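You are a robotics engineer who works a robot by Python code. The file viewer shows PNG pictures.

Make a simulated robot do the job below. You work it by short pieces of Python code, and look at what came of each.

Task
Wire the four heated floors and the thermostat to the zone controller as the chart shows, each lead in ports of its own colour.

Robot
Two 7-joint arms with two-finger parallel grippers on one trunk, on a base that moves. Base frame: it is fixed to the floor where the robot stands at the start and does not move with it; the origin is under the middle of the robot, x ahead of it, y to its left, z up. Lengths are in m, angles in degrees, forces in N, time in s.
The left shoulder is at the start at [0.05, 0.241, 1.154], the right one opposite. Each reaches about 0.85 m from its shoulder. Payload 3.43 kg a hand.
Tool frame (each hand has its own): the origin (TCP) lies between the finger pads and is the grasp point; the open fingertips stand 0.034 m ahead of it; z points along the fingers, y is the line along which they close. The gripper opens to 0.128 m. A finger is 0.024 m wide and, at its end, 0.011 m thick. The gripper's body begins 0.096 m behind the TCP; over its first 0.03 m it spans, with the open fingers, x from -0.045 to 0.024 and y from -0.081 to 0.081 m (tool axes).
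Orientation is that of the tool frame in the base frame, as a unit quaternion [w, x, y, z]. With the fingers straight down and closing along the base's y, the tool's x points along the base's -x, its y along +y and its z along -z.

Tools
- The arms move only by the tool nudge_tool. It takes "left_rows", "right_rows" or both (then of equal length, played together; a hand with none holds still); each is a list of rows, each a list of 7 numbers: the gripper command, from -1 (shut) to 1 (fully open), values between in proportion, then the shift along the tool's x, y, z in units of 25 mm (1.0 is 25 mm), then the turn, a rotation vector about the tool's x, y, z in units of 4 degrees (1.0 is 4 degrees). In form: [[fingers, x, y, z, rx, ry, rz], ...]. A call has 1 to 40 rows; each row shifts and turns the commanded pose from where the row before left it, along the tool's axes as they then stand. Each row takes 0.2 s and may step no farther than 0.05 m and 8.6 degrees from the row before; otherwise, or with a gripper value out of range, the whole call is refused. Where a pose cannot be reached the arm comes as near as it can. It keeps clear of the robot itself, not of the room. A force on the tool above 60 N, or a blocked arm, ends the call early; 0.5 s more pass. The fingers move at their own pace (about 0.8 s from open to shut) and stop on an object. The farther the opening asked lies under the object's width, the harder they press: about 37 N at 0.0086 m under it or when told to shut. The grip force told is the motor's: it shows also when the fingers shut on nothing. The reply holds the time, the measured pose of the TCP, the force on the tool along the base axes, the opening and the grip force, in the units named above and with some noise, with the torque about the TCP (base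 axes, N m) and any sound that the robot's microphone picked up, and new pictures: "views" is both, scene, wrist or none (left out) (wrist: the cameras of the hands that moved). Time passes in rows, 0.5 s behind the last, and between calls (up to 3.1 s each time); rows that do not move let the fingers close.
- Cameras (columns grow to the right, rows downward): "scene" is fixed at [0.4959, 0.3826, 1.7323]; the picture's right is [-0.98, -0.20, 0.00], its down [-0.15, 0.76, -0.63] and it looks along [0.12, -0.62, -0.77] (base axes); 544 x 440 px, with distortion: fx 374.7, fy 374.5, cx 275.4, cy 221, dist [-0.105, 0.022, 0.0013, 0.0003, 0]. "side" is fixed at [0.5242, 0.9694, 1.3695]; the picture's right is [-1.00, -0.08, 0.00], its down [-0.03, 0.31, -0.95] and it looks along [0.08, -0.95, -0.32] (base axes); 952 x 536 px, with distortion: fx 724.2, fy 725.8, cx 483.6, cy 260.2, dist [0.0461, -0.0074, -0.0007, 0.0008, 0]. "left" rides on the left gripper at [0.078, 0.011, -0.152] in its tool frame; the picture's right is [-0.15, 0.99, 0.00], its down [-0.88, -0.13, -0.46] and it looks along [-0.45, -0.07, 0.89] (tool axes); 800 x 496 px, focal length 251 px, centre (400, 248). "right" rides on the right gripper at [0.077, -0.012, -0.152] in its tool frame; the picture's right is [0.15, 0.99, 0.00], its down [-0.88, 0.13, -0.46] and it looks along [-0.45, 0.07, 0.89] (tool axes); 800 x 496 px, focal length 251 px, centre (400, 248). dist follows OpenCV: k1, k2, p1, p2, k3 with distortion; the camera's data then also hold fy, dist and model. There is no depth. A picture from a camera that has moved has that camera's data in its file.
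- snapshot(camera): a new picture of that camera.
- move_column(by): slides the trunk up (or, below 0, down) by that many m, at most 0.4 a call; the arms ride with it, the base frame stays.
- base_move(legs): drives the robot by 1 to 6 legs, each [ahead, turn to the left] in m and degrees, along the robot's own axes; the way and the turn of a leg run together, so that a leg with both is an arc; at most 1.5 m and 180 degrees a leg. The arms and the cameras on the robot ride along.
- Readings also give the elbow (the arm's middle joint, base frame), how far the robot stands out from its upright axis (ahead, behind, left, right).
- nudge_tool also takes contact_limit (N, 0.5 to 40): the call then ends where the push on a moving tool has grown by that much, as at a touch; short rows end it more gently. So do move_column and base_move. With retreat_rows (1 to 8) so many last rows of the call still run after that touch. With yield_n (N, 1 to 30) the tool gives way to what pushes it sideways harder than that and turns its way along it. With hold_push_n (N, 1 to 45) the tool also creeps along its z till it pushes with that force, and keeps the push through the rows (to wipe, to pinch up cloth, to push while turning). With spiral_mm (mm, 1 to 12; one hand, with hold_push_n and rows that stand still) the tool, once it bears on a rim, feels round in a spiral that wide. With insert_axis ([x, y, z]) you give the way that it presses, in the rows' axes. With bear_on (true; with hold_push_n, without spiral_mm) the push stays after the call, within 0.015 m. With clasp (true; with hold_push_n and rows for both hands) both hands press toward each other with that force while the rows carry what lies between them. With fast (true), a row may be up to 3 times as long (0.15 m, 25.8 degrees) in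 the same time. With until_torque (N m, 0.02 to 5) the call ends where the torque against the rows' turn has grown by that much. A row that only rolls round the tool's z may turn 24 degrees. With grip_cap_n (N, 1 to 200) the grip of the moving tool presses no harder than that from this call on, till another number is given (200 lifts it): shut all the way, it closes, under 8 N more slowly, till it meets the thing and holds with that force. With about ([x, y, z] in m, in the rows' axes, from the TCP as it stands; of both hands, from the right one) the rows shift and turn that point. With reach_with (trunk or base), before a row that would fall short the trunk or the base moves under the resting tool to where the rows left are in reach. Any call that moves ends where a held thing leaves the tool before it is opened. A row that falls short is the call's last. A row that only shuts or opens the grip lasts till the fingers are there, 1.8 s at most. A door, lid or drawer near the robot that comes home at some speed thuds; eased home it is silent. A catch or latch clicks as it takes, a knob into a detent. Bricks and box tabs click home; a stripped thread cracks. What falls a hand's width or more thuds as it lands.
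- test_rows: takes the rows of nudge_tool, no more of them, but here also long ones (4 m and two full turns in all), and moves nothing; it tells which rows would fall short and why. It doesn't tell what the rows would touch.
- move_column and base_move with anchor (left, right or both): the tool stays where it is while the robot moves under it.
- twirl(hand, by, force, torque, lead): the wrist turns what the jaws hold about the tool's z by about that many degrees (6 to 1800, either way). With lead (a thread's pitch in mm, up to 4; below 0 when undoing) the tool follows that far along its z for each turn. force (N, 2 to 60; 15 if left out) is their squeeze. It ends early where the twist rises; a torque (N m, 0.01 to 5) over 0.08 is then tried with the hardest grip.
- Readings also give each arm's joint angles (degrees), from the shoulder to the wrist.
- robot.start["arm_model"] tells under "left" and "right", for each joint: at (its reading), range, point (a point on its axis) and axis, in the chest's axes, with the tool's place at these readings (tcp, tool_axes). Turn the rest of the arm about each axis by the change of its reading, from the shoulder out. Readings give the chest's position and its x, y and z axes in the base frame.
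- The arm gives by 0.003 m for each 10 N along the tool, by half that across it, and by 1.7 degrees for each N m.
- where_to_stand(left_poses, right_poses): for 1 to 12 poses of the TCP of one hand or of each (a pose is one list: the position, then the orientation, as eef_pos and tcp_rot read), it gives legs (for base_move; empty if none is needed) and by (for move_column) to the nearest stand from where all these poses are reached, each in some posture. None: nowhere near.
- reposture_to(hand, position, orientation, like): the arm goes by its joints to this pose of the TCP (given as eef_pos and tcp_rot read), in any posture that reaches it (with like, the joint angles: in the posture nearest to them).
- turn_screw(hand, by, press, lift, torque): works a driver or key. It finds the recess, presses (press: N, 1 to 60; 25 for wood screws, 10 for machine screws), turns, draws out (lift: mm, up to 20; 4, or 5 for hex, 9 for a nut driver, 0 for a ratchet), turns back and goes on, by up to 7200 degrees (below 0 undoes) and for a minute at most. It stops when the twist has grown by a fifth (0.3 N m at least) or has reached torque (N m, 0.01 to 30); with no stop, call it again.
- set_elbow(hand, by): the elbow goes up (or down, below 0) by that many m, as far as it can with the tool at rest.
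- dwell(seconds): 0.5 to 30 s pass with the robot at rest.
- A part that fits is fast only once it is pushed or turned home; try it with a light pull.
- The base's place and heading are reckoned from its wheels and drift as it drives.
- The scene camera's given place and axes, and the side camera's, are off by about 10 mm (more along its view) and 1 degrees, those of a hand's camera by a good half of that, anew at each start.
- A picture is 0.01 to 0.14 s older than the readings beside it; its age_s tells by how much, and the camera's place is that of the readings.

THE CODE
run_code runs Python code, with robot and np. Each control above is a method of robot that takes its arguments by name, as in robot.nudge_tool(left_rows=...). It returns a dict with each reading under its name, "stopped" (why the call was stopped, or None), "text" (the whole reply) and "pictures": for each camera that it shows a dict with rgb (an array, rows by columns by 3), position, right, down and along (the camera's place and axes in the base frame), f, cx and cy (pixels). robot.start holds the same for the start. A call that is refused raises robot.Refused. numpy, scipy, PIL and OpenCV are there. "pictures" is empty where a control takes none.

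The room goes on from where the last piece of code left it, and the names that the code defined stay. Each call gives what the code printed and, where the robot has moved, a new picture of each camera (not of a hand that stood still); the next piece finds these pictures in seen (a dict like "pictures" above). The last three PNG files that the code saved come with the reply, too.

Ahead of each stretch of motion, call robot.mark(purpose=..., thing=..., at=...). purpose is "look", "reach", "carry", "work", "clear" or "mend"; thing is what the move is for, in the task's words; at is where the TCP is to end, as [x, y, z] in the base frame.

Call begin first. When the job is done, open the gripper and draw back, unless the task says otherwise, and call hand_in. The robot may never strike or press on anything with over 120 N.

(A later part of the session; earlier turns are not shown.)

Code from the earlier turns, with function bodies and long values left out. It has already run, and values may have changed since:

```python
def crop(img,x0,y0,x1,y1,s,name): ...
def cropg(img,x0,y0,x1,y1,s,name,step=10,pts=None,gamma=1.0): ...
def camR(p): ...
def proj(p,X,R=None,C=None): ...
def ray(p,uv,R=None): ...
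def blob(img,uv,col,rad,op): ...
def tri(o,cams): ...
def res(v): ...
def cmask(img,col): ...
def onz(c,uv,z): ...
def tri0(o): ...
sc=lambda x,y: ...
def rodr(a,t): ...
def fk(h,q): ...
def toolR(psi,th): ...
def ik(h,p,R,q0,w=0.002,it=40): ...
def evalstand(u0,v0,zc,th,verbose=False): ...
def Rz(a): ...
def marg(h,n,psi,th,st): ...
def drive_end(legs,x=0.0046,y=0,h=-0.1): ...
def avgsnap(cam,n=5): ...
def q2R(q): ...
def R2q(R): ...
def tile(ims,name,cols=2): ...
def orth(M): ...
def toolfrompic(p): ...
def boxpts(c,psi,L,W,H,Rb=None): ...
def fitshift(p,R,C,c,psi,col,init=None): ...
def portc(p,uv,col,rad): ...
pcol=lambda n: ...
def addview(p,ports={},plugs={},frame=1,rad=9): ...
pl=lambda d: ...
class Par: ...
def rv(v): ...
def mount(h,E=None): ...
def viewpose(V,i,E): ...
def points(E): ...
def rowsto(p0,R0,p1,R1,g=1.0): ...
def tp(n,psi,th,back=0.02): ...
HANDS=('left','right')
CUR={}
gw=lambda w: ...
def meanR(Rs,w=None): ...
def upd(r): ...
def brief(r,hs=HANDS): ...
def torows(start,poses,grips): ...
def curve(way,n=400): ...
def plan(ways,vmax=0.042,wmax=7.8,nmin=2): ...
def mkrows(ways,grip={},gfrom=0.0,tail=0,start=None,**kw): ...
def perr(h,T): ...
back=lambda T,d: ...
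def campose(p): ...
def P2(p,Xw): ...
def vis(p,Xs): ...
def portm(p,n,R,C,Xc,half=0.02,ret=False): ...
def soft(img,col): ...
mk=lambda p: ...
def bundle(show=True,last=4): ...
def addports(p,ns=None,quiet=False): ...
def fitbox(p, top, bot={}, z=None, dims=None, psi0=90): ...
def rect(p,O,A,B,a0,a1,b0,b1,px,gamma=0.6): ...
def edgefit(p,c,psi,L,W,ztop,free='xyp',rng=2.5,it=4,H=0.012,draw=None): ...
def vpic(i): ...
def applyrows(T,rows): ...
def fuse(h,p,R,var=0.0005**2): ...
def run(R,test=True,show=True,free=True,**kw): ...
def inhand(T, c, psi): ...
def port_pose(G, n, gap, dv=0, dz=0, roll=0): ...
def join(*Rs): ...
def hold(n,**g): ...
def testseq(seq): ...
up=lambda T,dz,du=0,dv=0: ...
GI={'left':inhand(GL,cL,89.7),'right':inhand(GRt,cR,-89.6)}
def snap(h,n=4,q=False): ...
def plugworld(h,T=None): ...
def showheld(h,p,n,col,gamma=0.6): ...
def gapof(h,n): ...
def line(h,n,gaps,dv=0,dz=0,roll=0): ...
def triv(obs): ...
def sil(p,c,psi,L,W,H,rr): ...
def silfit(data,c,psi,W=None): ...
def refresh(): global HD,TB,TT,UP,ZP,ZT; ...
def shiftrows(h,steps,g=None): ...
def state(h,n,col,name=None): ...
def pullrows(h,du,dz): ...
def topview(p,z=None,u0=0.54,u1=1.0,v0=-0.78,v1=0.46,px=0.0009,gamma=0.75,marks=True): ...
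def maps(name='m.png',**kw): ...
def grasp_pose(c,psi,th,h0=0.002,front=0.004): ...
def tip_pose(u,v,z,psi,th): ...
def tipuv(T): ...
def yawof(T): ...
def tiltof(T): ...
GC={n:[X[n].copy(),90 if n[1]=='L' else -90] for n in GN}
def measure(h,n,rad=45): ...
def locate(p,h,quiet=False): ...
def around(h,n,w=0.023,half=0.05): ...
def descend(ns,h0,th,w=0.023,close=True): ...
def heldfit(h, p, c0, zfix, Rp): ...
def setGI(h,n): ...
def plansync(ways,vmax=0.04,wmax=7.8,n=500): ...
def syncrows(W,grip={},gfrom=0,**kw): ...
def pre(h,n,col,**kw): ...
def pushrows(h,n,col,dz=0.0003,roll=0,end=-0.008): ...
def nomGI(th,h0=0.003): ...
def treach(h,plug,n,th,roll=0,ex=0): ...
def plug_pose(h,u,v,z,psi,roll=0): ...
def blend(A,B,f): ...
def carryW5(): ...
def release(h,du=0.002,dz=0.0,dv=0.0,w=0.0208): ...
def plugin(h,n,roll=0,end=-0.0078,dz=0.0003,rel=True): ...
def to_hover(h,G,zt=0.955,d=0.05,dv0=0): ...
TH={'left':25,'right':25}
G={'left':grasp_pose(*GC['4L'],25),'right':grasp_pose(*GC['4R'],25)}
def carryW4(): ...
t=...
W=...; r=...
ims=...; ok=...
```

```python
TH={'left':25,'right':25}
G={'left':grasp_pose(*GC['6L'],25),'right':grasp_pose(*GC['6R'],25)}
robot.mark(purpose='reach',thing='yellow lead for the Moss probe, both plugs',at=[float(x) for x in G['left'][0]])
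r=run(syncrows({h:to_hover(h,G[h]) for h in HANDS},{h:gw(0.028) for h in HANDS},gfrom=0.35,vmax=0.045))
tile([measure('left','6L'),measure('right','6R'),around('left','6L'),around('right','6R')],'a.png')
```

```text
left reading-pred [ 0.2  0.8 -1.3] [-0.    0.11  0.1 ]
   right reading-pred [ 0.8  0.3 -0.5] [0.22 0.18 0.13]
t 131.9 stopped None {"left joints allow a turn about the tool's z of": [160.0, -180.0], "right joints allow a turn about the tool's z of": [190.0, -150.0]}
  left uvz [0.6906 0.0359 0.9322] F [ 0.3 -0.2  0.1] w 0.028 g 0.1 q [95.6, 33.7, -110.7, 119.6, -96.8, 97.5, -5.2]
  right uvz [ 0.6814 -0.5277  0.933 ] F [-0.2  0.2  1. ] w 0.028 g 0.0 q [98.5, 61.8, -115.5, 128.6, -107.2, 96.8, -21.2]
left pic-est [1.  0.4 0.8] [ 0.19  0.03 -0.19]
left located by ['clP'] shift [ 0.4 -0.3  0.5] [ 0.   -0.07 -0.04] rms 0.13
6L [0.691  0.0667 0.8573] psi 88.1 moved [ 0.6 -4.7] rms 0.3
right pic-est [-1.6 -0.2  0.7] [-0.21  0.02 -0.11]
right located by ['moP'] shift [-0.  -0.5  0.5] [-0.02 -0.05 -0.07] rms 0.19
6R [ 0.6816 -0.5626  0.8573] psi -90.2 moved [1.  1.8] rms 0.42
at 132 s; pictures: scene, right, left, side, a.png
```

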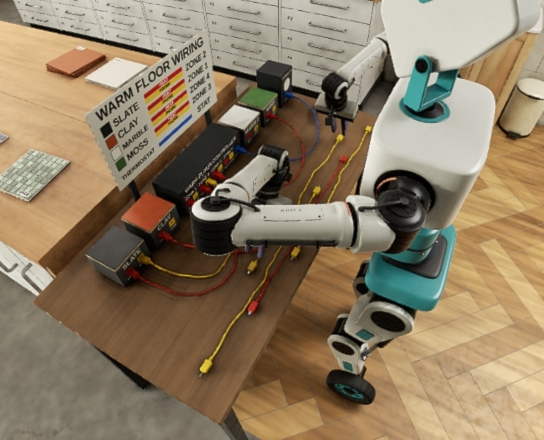

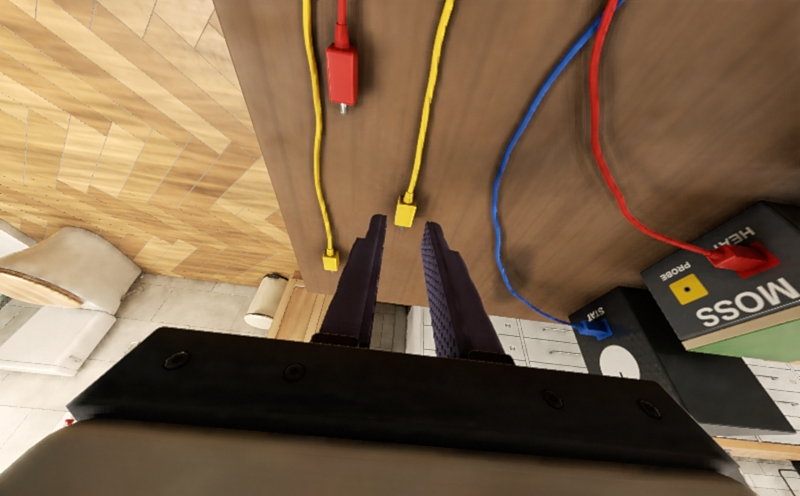

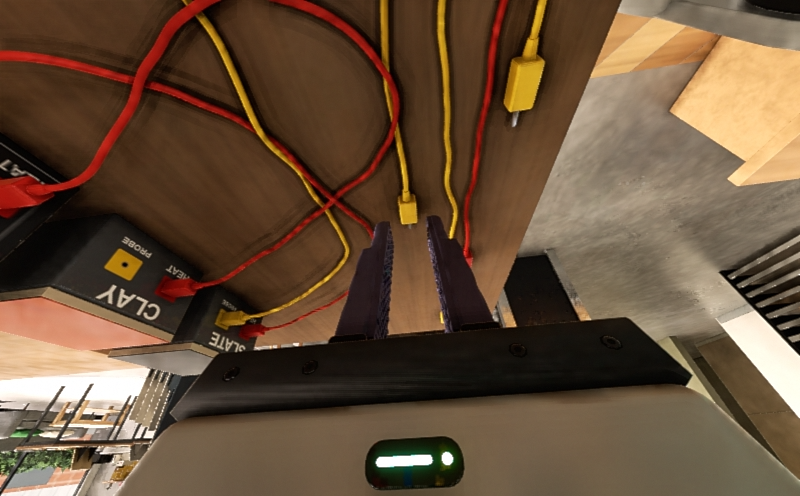

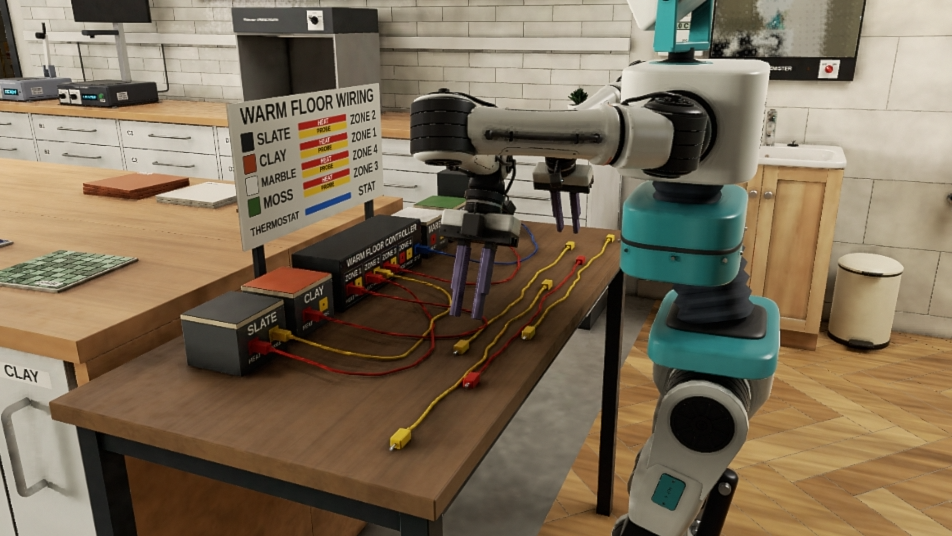

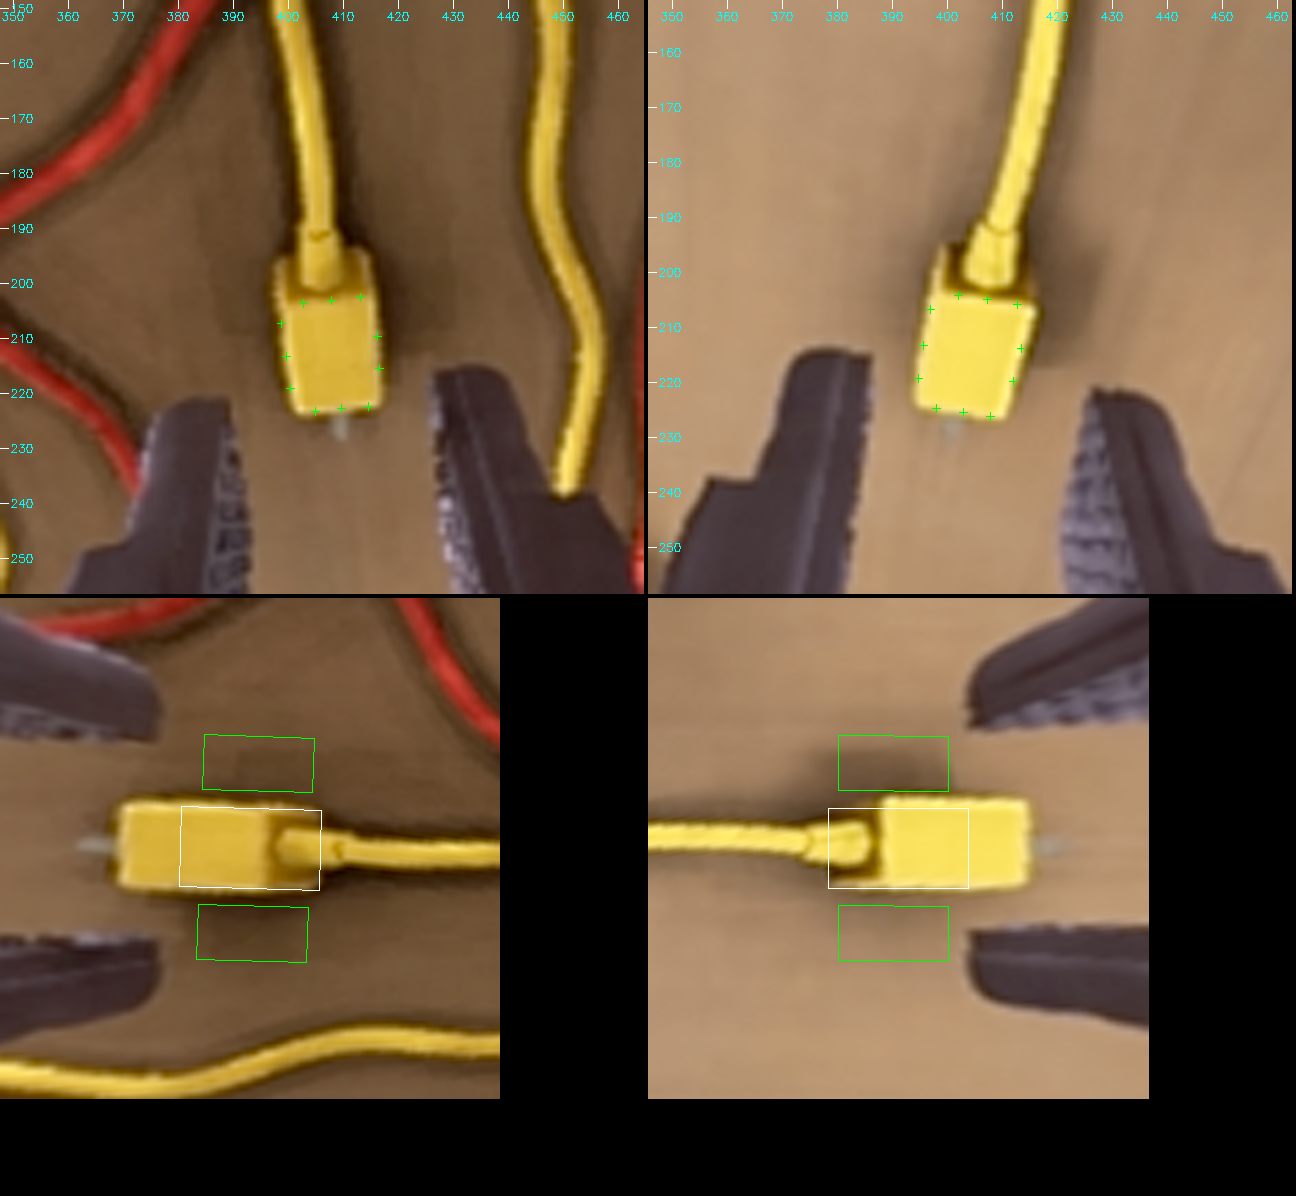

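```python
def do_lead(ns,h0,cw,ports,col,label,vmax=0.035,end=None):
    for h in HANDS: GI[h]=nomGI(TH[h],h0[h]);G[h]=grasp_pose(*GC[ns[h]],TH[h],h0=h0[h])
    W=cw();t=testseq({h:[G[h]]+W[h]+[port_pose(GI[h],ports[h],-0.01,0,0.003) if ports.get(h) else W[h][-1]] for h in HANDS});print(t)
    assert 'every row' in t
    robot.mark(purpose='reach',thing=f'{label}, both plugs',at=[float(x) for x in G['left'][0]])
    r=descend(ns,h0,TH)
    ims=[setGI(h,ns[h]) for h in HANDS]
    if not all(0.013<r[h+'_gripper_width']<0.0165 for h in HANDS): print('CHECK grip');return ims
    W=cw();R_=syncrows(W,vmax=vmax);h1=list(ports)[0]
    robot.mark(purpose='carry',thing=label,at=[float(x) for x in W[h1][-1][0]])
    r=run(R_)
    return [state(h,ports[h],col) for h in ports]
def cw6(): return {'left':[plug_pose('left',0.678,0.054,0.925,87),plug_pose('left',0.678,0.005,0.97,76),plug_pose('left',0.79,-0.12,0.965,32),plug_pose('left',0.902,-0.197,0.912,2),pre('left','3P','y')],
   'right':[plug_pose('right',0.683,-0.558,0.925,-88),plug_pose('right',0.705,-0.578,0.97,-73),plug_pose('right',0.80,-0.59,0.965,-32),plug_pose('right',0.902,-0.58,0.912,-2),pre('right','moP','y')]}
ims=do_lead({'left':'6L','right':'6R'},{'left':0.003,'right':0.003},cw6,{'left':'3P','right':'moP'},'y','yellow lead for Zone 3 PROBE and Moss PROBE')
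tile(ims,'a.png')
```

```text
every row is in reach
   left reading-pred [-1.  -0.3 -0.4] [-0.02  0.17 -0.21]
   right reading-pred [ 0.1  0.1 -1.1] [-0.04  0.21  0.23]
t 134.2 stopped None {"left joints allow a turn about the tool's z of": [160.0, -180.0], "right joints allow a turn about the tool's z of": [200.0, -150.0]}
  left uvz [0.6895 0.0512 0.8888] F [ 0.2 -0.  -0.2] w 0.0147 g 36.6 q [91.0, 35.5, -115.0, 118.8, -104.6, 93.1, -7.2]
  right uvz [ 0.6817 -0.5472  0.8881] F [-0.1  0.1  0.8] w 0.0148 g 36.8 q [93.7, 62.7, -119.7, 125.0, -114.3, 90.6, -22.5]
left located by ['clP'] shift [-0.   0.1  0. ] [ 0.   -0.01  0.01] rms 0.03
left in hand [-0.0017  0.      0.0358] side -0.4 edges -2.6 40 1.3 56 tilt 25.0 K 2.8
right located by ['moP'] shift [ 0.1  0.2 -0. ] [-0.    0.    0.03] rms 0.06
right in hand [-0.0012  0.      0.0352] side -0.2 edges 0.7 37 0.3 80 tilt 25.0 K 2.5
rows 18 sep [0.583 0.581 0.576 0.567 0.557 0.545 0.53  0.515 0.499 0.483 0.467 0.451 0.434 0.415 0.398 0.385 0.381 0.381 0.382]
   left reading-pred [ 0.2 -0.4  0.2] [0.03 0.13 0.02]
   right reading-pred [-0.8 -1.8  0.2] [-0.05 -0.2   0.11]
t 138.5 stopped None {"left joints allow a turn about the tool's z of": [70.0, -300.0], "right joints allow a turn about the tool's z of": [320.0, -20.0]}
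  left uvz [ 0.9114 -0.1984  0.9227] F [-0.4  0.5 -0.3] w 0.0147 g 37.3 q [92.2, 3.7, -108.3, 75.3, -108.6, 66.1, -101.8]
  right uvz [ 0.911  -0.5813  0.9224] F [-0.6  0.1 -0.5] w 0.0148 g 36.7 q [99.3, 63.1, -117.5, 90.9, -100.8, 49.1, -145.4]
left located by ['clP', '1P', '4P', 'maH', 'maP', 'moP'] shift [ 0.3 -0.5  0.6] [ 0.12 -0.01  0.03] rms 1.26
left 3P gap,dv,dz [23.5 -0.3  1.4] rot [0.1 0.1 0.1]
right located by ['3P', '4H', 'maH', 'maP'] shift [0.7 0.3 0.5] [ 0.06 -0.02 -0.1 ] rms 1.19
right moP gap,dv,dz [23.9 -1.   1.1] rot [ 0.  -0.2 -0. ]
at 138 s; pictures: scene, right, left, side, a.png
```

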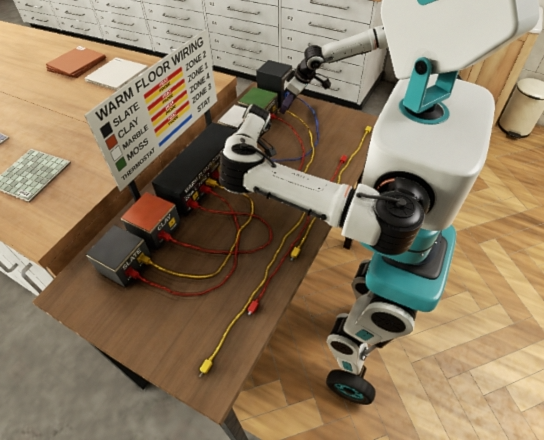

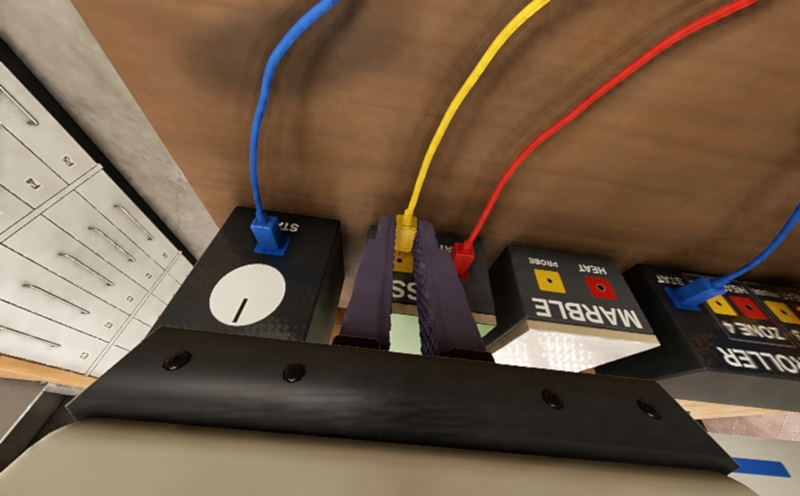

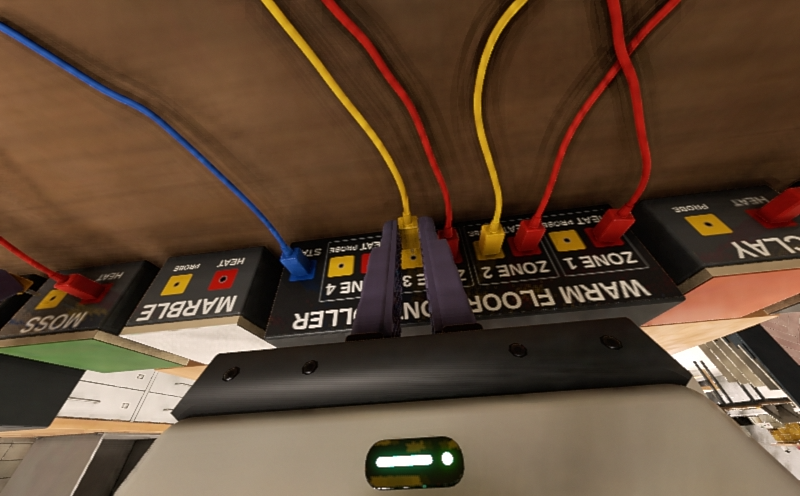

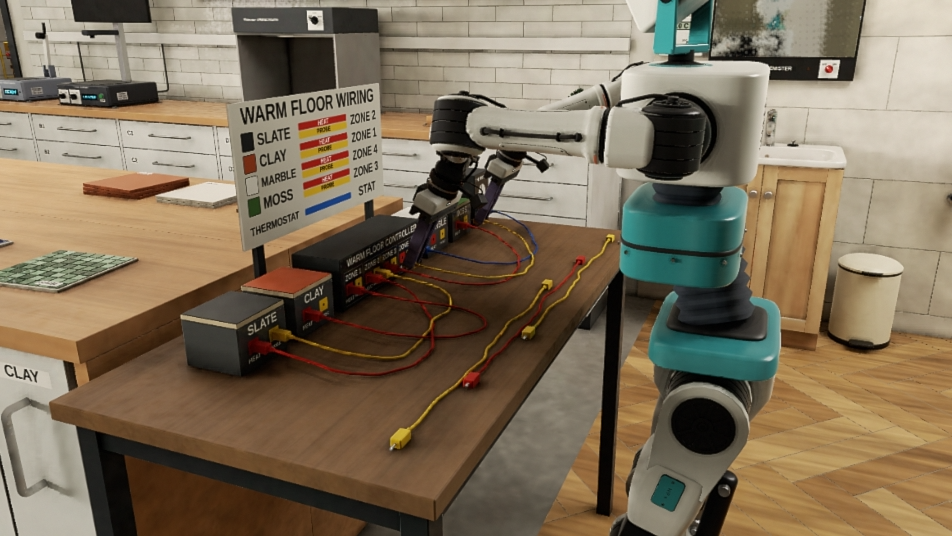

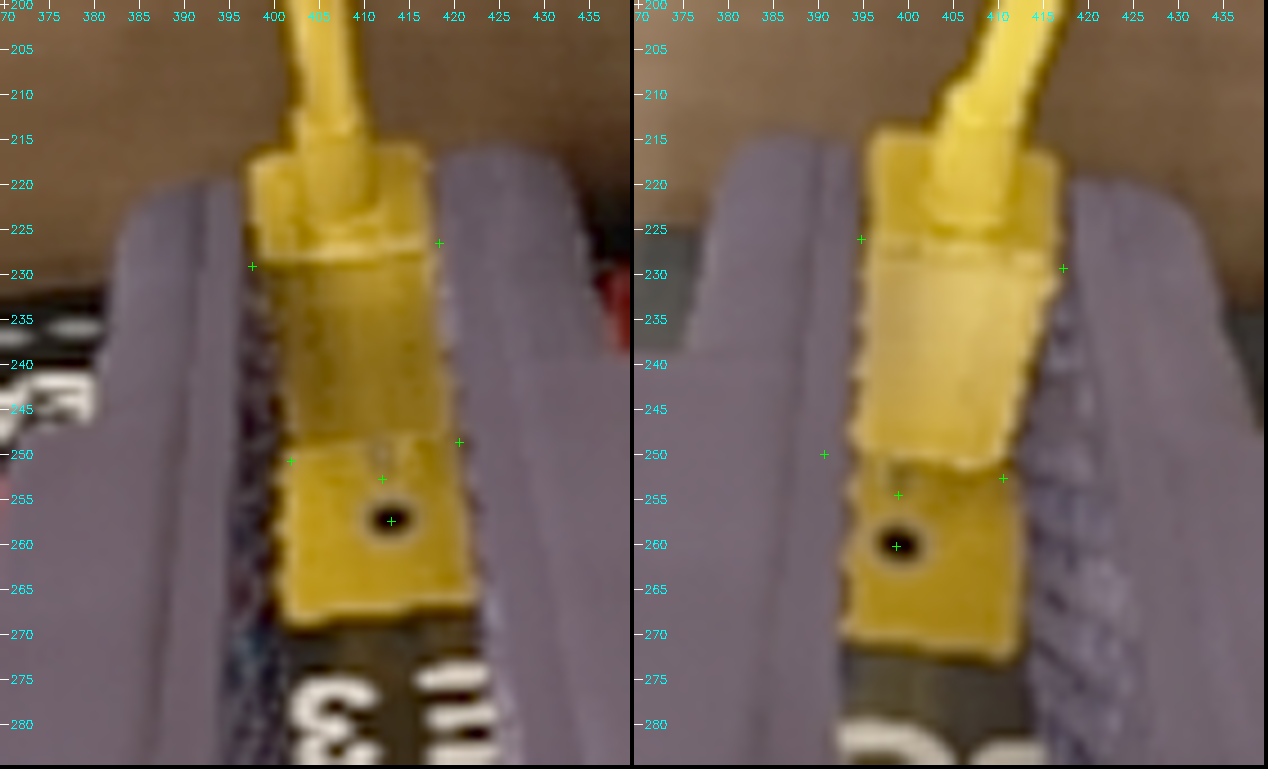

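```python
ok,ims=plugin('left','3P',end=-0.0088,dz=0.0)
if ok:
    state('right','moP','y');ok,i2=plugin('right','moP',end=-0.0088,dz=0.0001);ims+=i2
tile([i[100:600] for i in ims],'a.png');maps()
```

```text
t 142.0 stopped None {"left joints allow a turn about the tool's z of": [60.0, -310.0], 'heard': 'snap'}
  left uvz [ 0.9348 -0.1977  0.9217] F [-16.4   2.   -0.3] w 0.0147 g 37.1 q [90.8, 1.3, -107.3, 66.4, -105.6, 65.2, -109.0]
left located by ['clP', '1P', '4P', 'maH', 'maP'] shift [ 0.4 -0.4  1.1] [ 0.04 -0.01  0.09] rms 0.33
left 3P gap,dv,dz [ 0.5 -0.3  0.6] rot [ 0.1  0.9 -0.1]
t 143.3 stopped None {"left joints allow a turn about the tool's z of": [60.0, -300.0]}
  left uvz [ 0.9344 -0.1978  0.9217] F [ 3.  -1.5 -1.3] w 0.0147 g 37.2 q [91.1, 2.3, -107.9, 69.3, -107.9, 64.3, -106.1]
left located by ['clP', '1P', '4P', 'maH', 'maP'] shift [-0.1 -0.   0.4] [ 0.02 -0.   -0.06] rms 0.26
left 3P gap,dv,dz [ 0.5 -0.3  0.4] rot [-0.2 -0.5 -0.2]
t 144.3 stopped None {"left joints allow a turn about the tool's z of": [60.0, -300.0]}
  left uvz [ 0.9344 -0.1982  0.9217] F [ 0.7  0.3 -0.7] w 0.0209 g 0.1 q [91.0, 2.1, -107.9, 69.0, -107.8, 64.4, -106.2]
OK 3P
right located by ['4H', 'maH', 'maP'] shift [-0.3  0.3  0.1] [0.03 0.   0.08] rms 0.11
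right moP gap,dv,dz [24.  -0.3  1. ] rot [-0.  -0.1  0.1]
t 148.0 stopped None {"right joints allow a turn about the tool's z of": [320.0, -20.0], 'heard': 'snap'}
  right uvz [ 0.9352 -0.5784  0.9221] F [-20.3   2.2   2.5] w 0.0148 g 37.2 q [97.3, 57.8, -115.6, 82.2, -95.0, 50.1, -150.6]
right located by ['4H', 'maH', 'maP'] shift [ 0.4 -0.5  0.7] [ 0.08 -0.01  0.04] rms 0.26
right moP gap,dv,dz [1.  0.4 0.8] rot [ 0.2  1.3 -0. ]
t 149.3 stopped None {"right joints allow a turn about the tool's z of": [320.0, -20.0]}
  right uvz [ 0.935  -0.5795  0.9219] F [ 3.6  1.6 -2.6] w 0.0148 g 36.8 q [97.4, 59.4, -115.8, 84.8, -97.7, 48.6, -148.4]
right located by ['4H', 'maH', 'maP'] shift [-0.1 -0.   0.6] [ 0.05 -0.    0.07] rms 0.12
right moP gap,dv,dz [1.2 0.2 0.9] rot [ 0.2 -0.2 -0. ]
t 150.2 stopped None {"right joints allow a turn about the tool's z of": [320.0, -20.0]}
  right uvz [ 0.9348 -0.5798  0.9196] F [0.3 0.7 0.2] w 0.0205 g 0.0 q [97.3, 58.9, -115.8, 84.2, -97.3, 49.0, -148.7]
OK moP
at 150 s; pictures: scene, right, left, side, a.png, m.png
```

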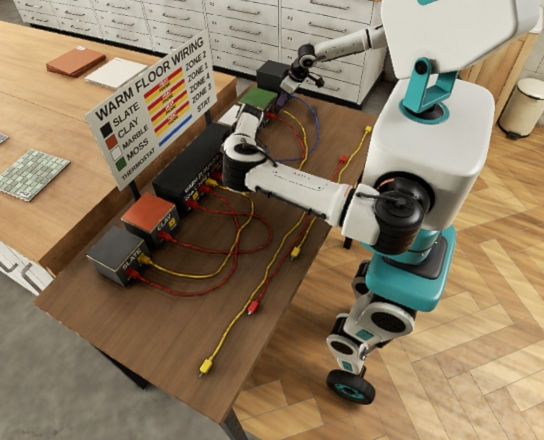

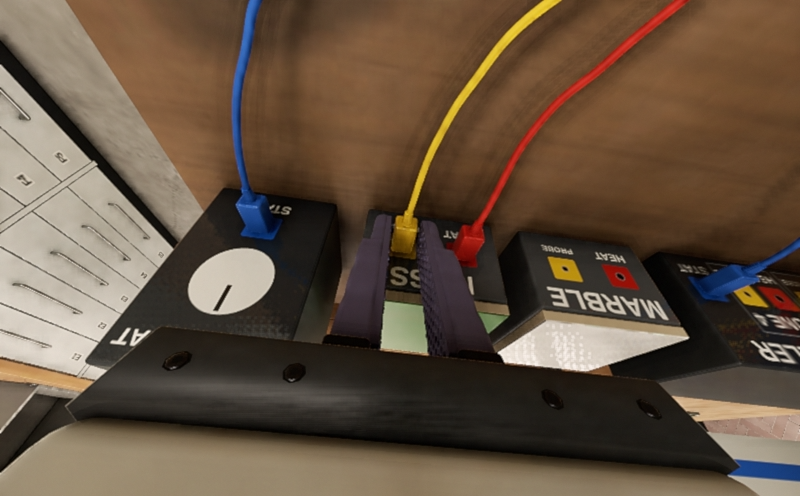

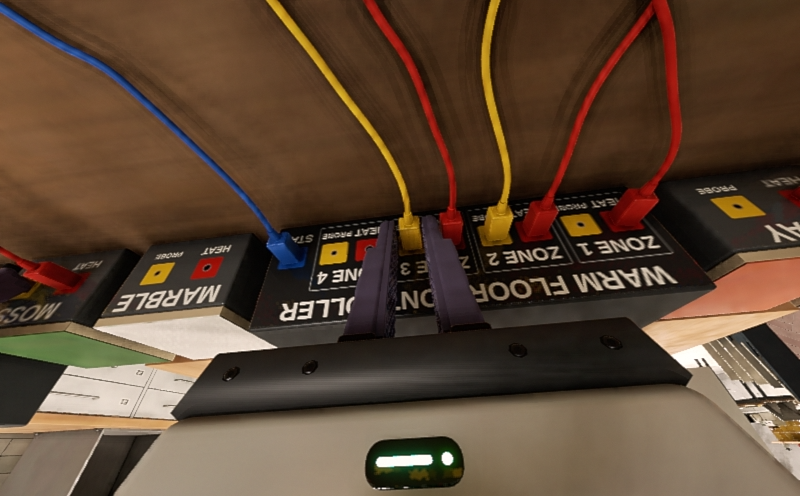

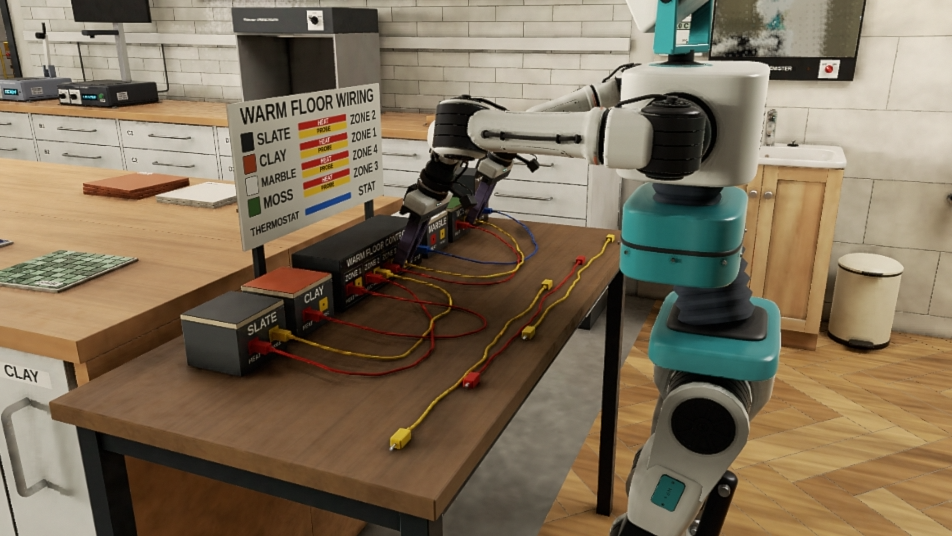

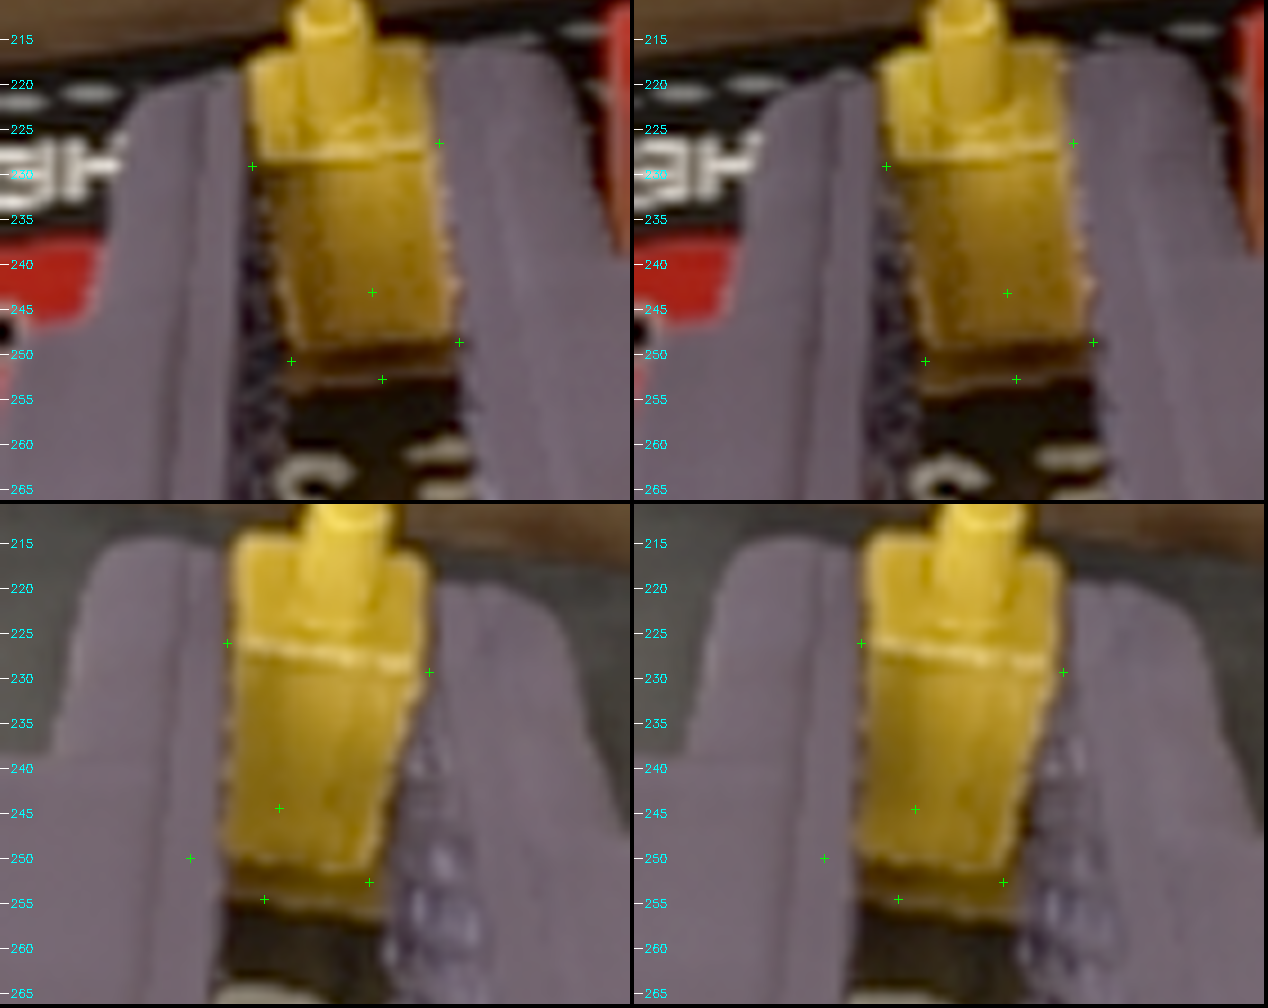

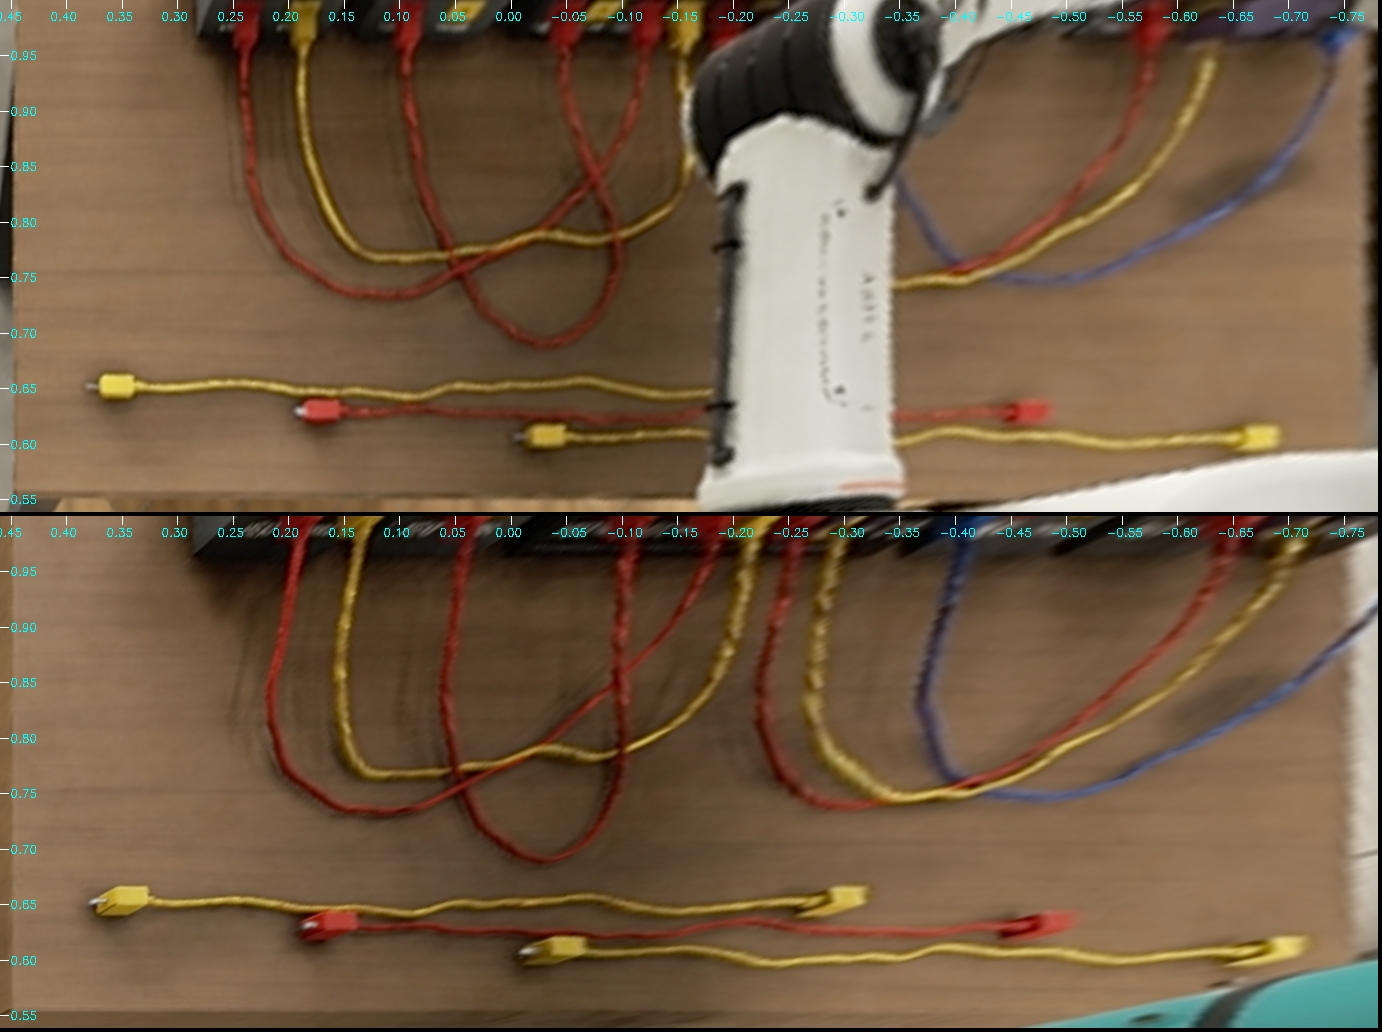

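```python
TH={'left':25,'right':32}
G={'left':grasp_pose(*GC['7L'],25),'right':grasp_pose(*GC['7R'],32)}
def cw7(): return {'left':[plug_pose('left',0.657,0.339,0.92,88),plug_pose('left',0.70,0.28,0.97,70),plug_pose('left',0.81,0.14,0.97,28),plug_pose('left',0.902,0.063,0.912,2),pre('left','clP','y')],
   'right':[plug_pose('right',0.658,-0.274,0.92,-86),plug_pose('right',0.71,-0.28,0.97,-68),plug_pose('right',0.81,-0.26,0.97,-28),plug_pose('right',0.875,-0.215,0.94,-7),plug_pose('right',0.882,-0.205,0.935,-5)]}
for h in HANDS: GI[h]=nomGI(TH[h])
W=cw7();pk=tip_pose(0.75,0.22,0.955,55,25)
print(testseq({'left':[back(G['left'],0.05),G['left']]+W['left']+[pk,pk],'right':[back(G['right'],0.05),G['right']]+W['right']+[pre('right','1P','y'),port_pose(GI['right'],'1P',-0.01,0.002,0.003)]}))
robot.mark(purpose='reach',thing='yellow lead for the Clay probe, both plugs',at=[float(x) for x in G['left'][0]])
R_=syncrows({h:to_hover(h,G[h]) for h in HANDS},{h:gw(0.028) for h in HANDS},gfrom=0.3,vmax=0.048)
print(robot.test_rows(**R_)['text'])
```

```text
every row is in reach
every row is in reach
at 150 s; pictures: scene, side
```

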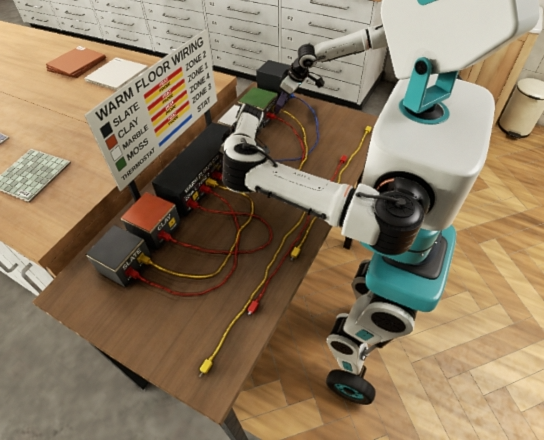

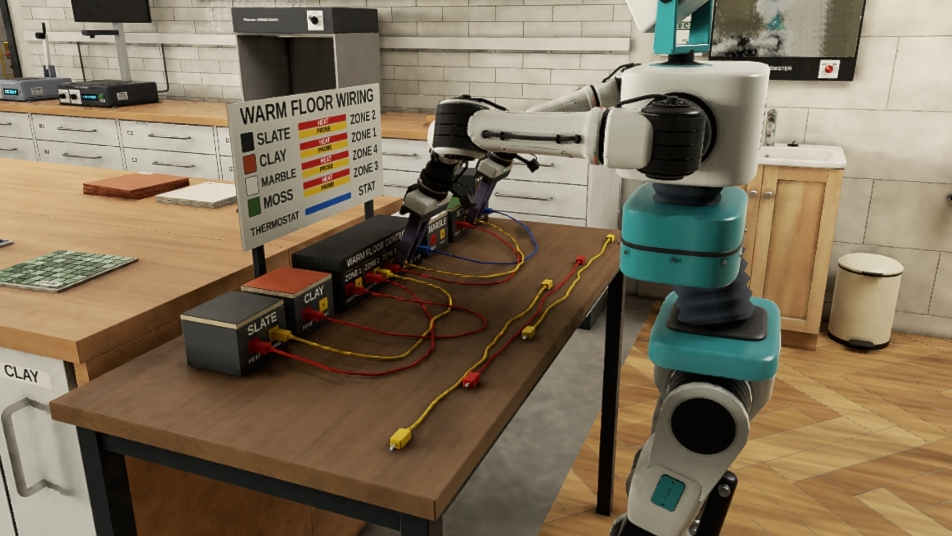

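```python
r=run(R_,test=False)
tile([measure('left','7L'),measure('right','7R'),around('left','7L'),around('right','7R')],'a.png')
```

```text
left reading-pred [-0.5  0.2  0.3] [-0.25  0.57  0.13]
   right reading-pred [-0.9  1.8  2.1] [ 0.07 -0.27 -0.45]
t 154.1 stopped None {"left joints allow a turn about the tool's z of": [110.0, -220.0], "right joints allow a turn about the tool's z of": [160.0, -180.0]}
  left uvz [0.6506 0.3219 0.9338] F [-0.3 -0.4  0.4] w 0.0277 g 0.0 q [105.3, 89.2, -120.1, 122.6, -118.2, 92.0, -55.0]
  right uvz [ 0.6486 -0.2321  0.932 ] F [ 0.  -0.4 -0.6] w 0.0278 g 0.1 q [97.9, -4.5, -112.9, 100.4, -78.9, 96.8, 12.8]
left pic-est [ 0.5  0.1 -0.7] [0.09 0.01 0.16]
left no ports seen
7L [0.6489 0.3529 0.8573] psi 89.9 moved [-2.2 -5.2] rms 0.47
right pic-est [-0.7  1.7  0.5] [-0.03 -0.03 -0.1 ]
right located by ['4P', 'maH', 'maP'] shift [ 0.6  0.  -1.3] [0.05 0.09 0.27] rms 0.42
7R [ 0.6489 -0.2745  0.8573] psi -89.5 moved [-0.6  4.1] rms 0.28
at 154 s; pictures: scene, right, left, side, a.png
```

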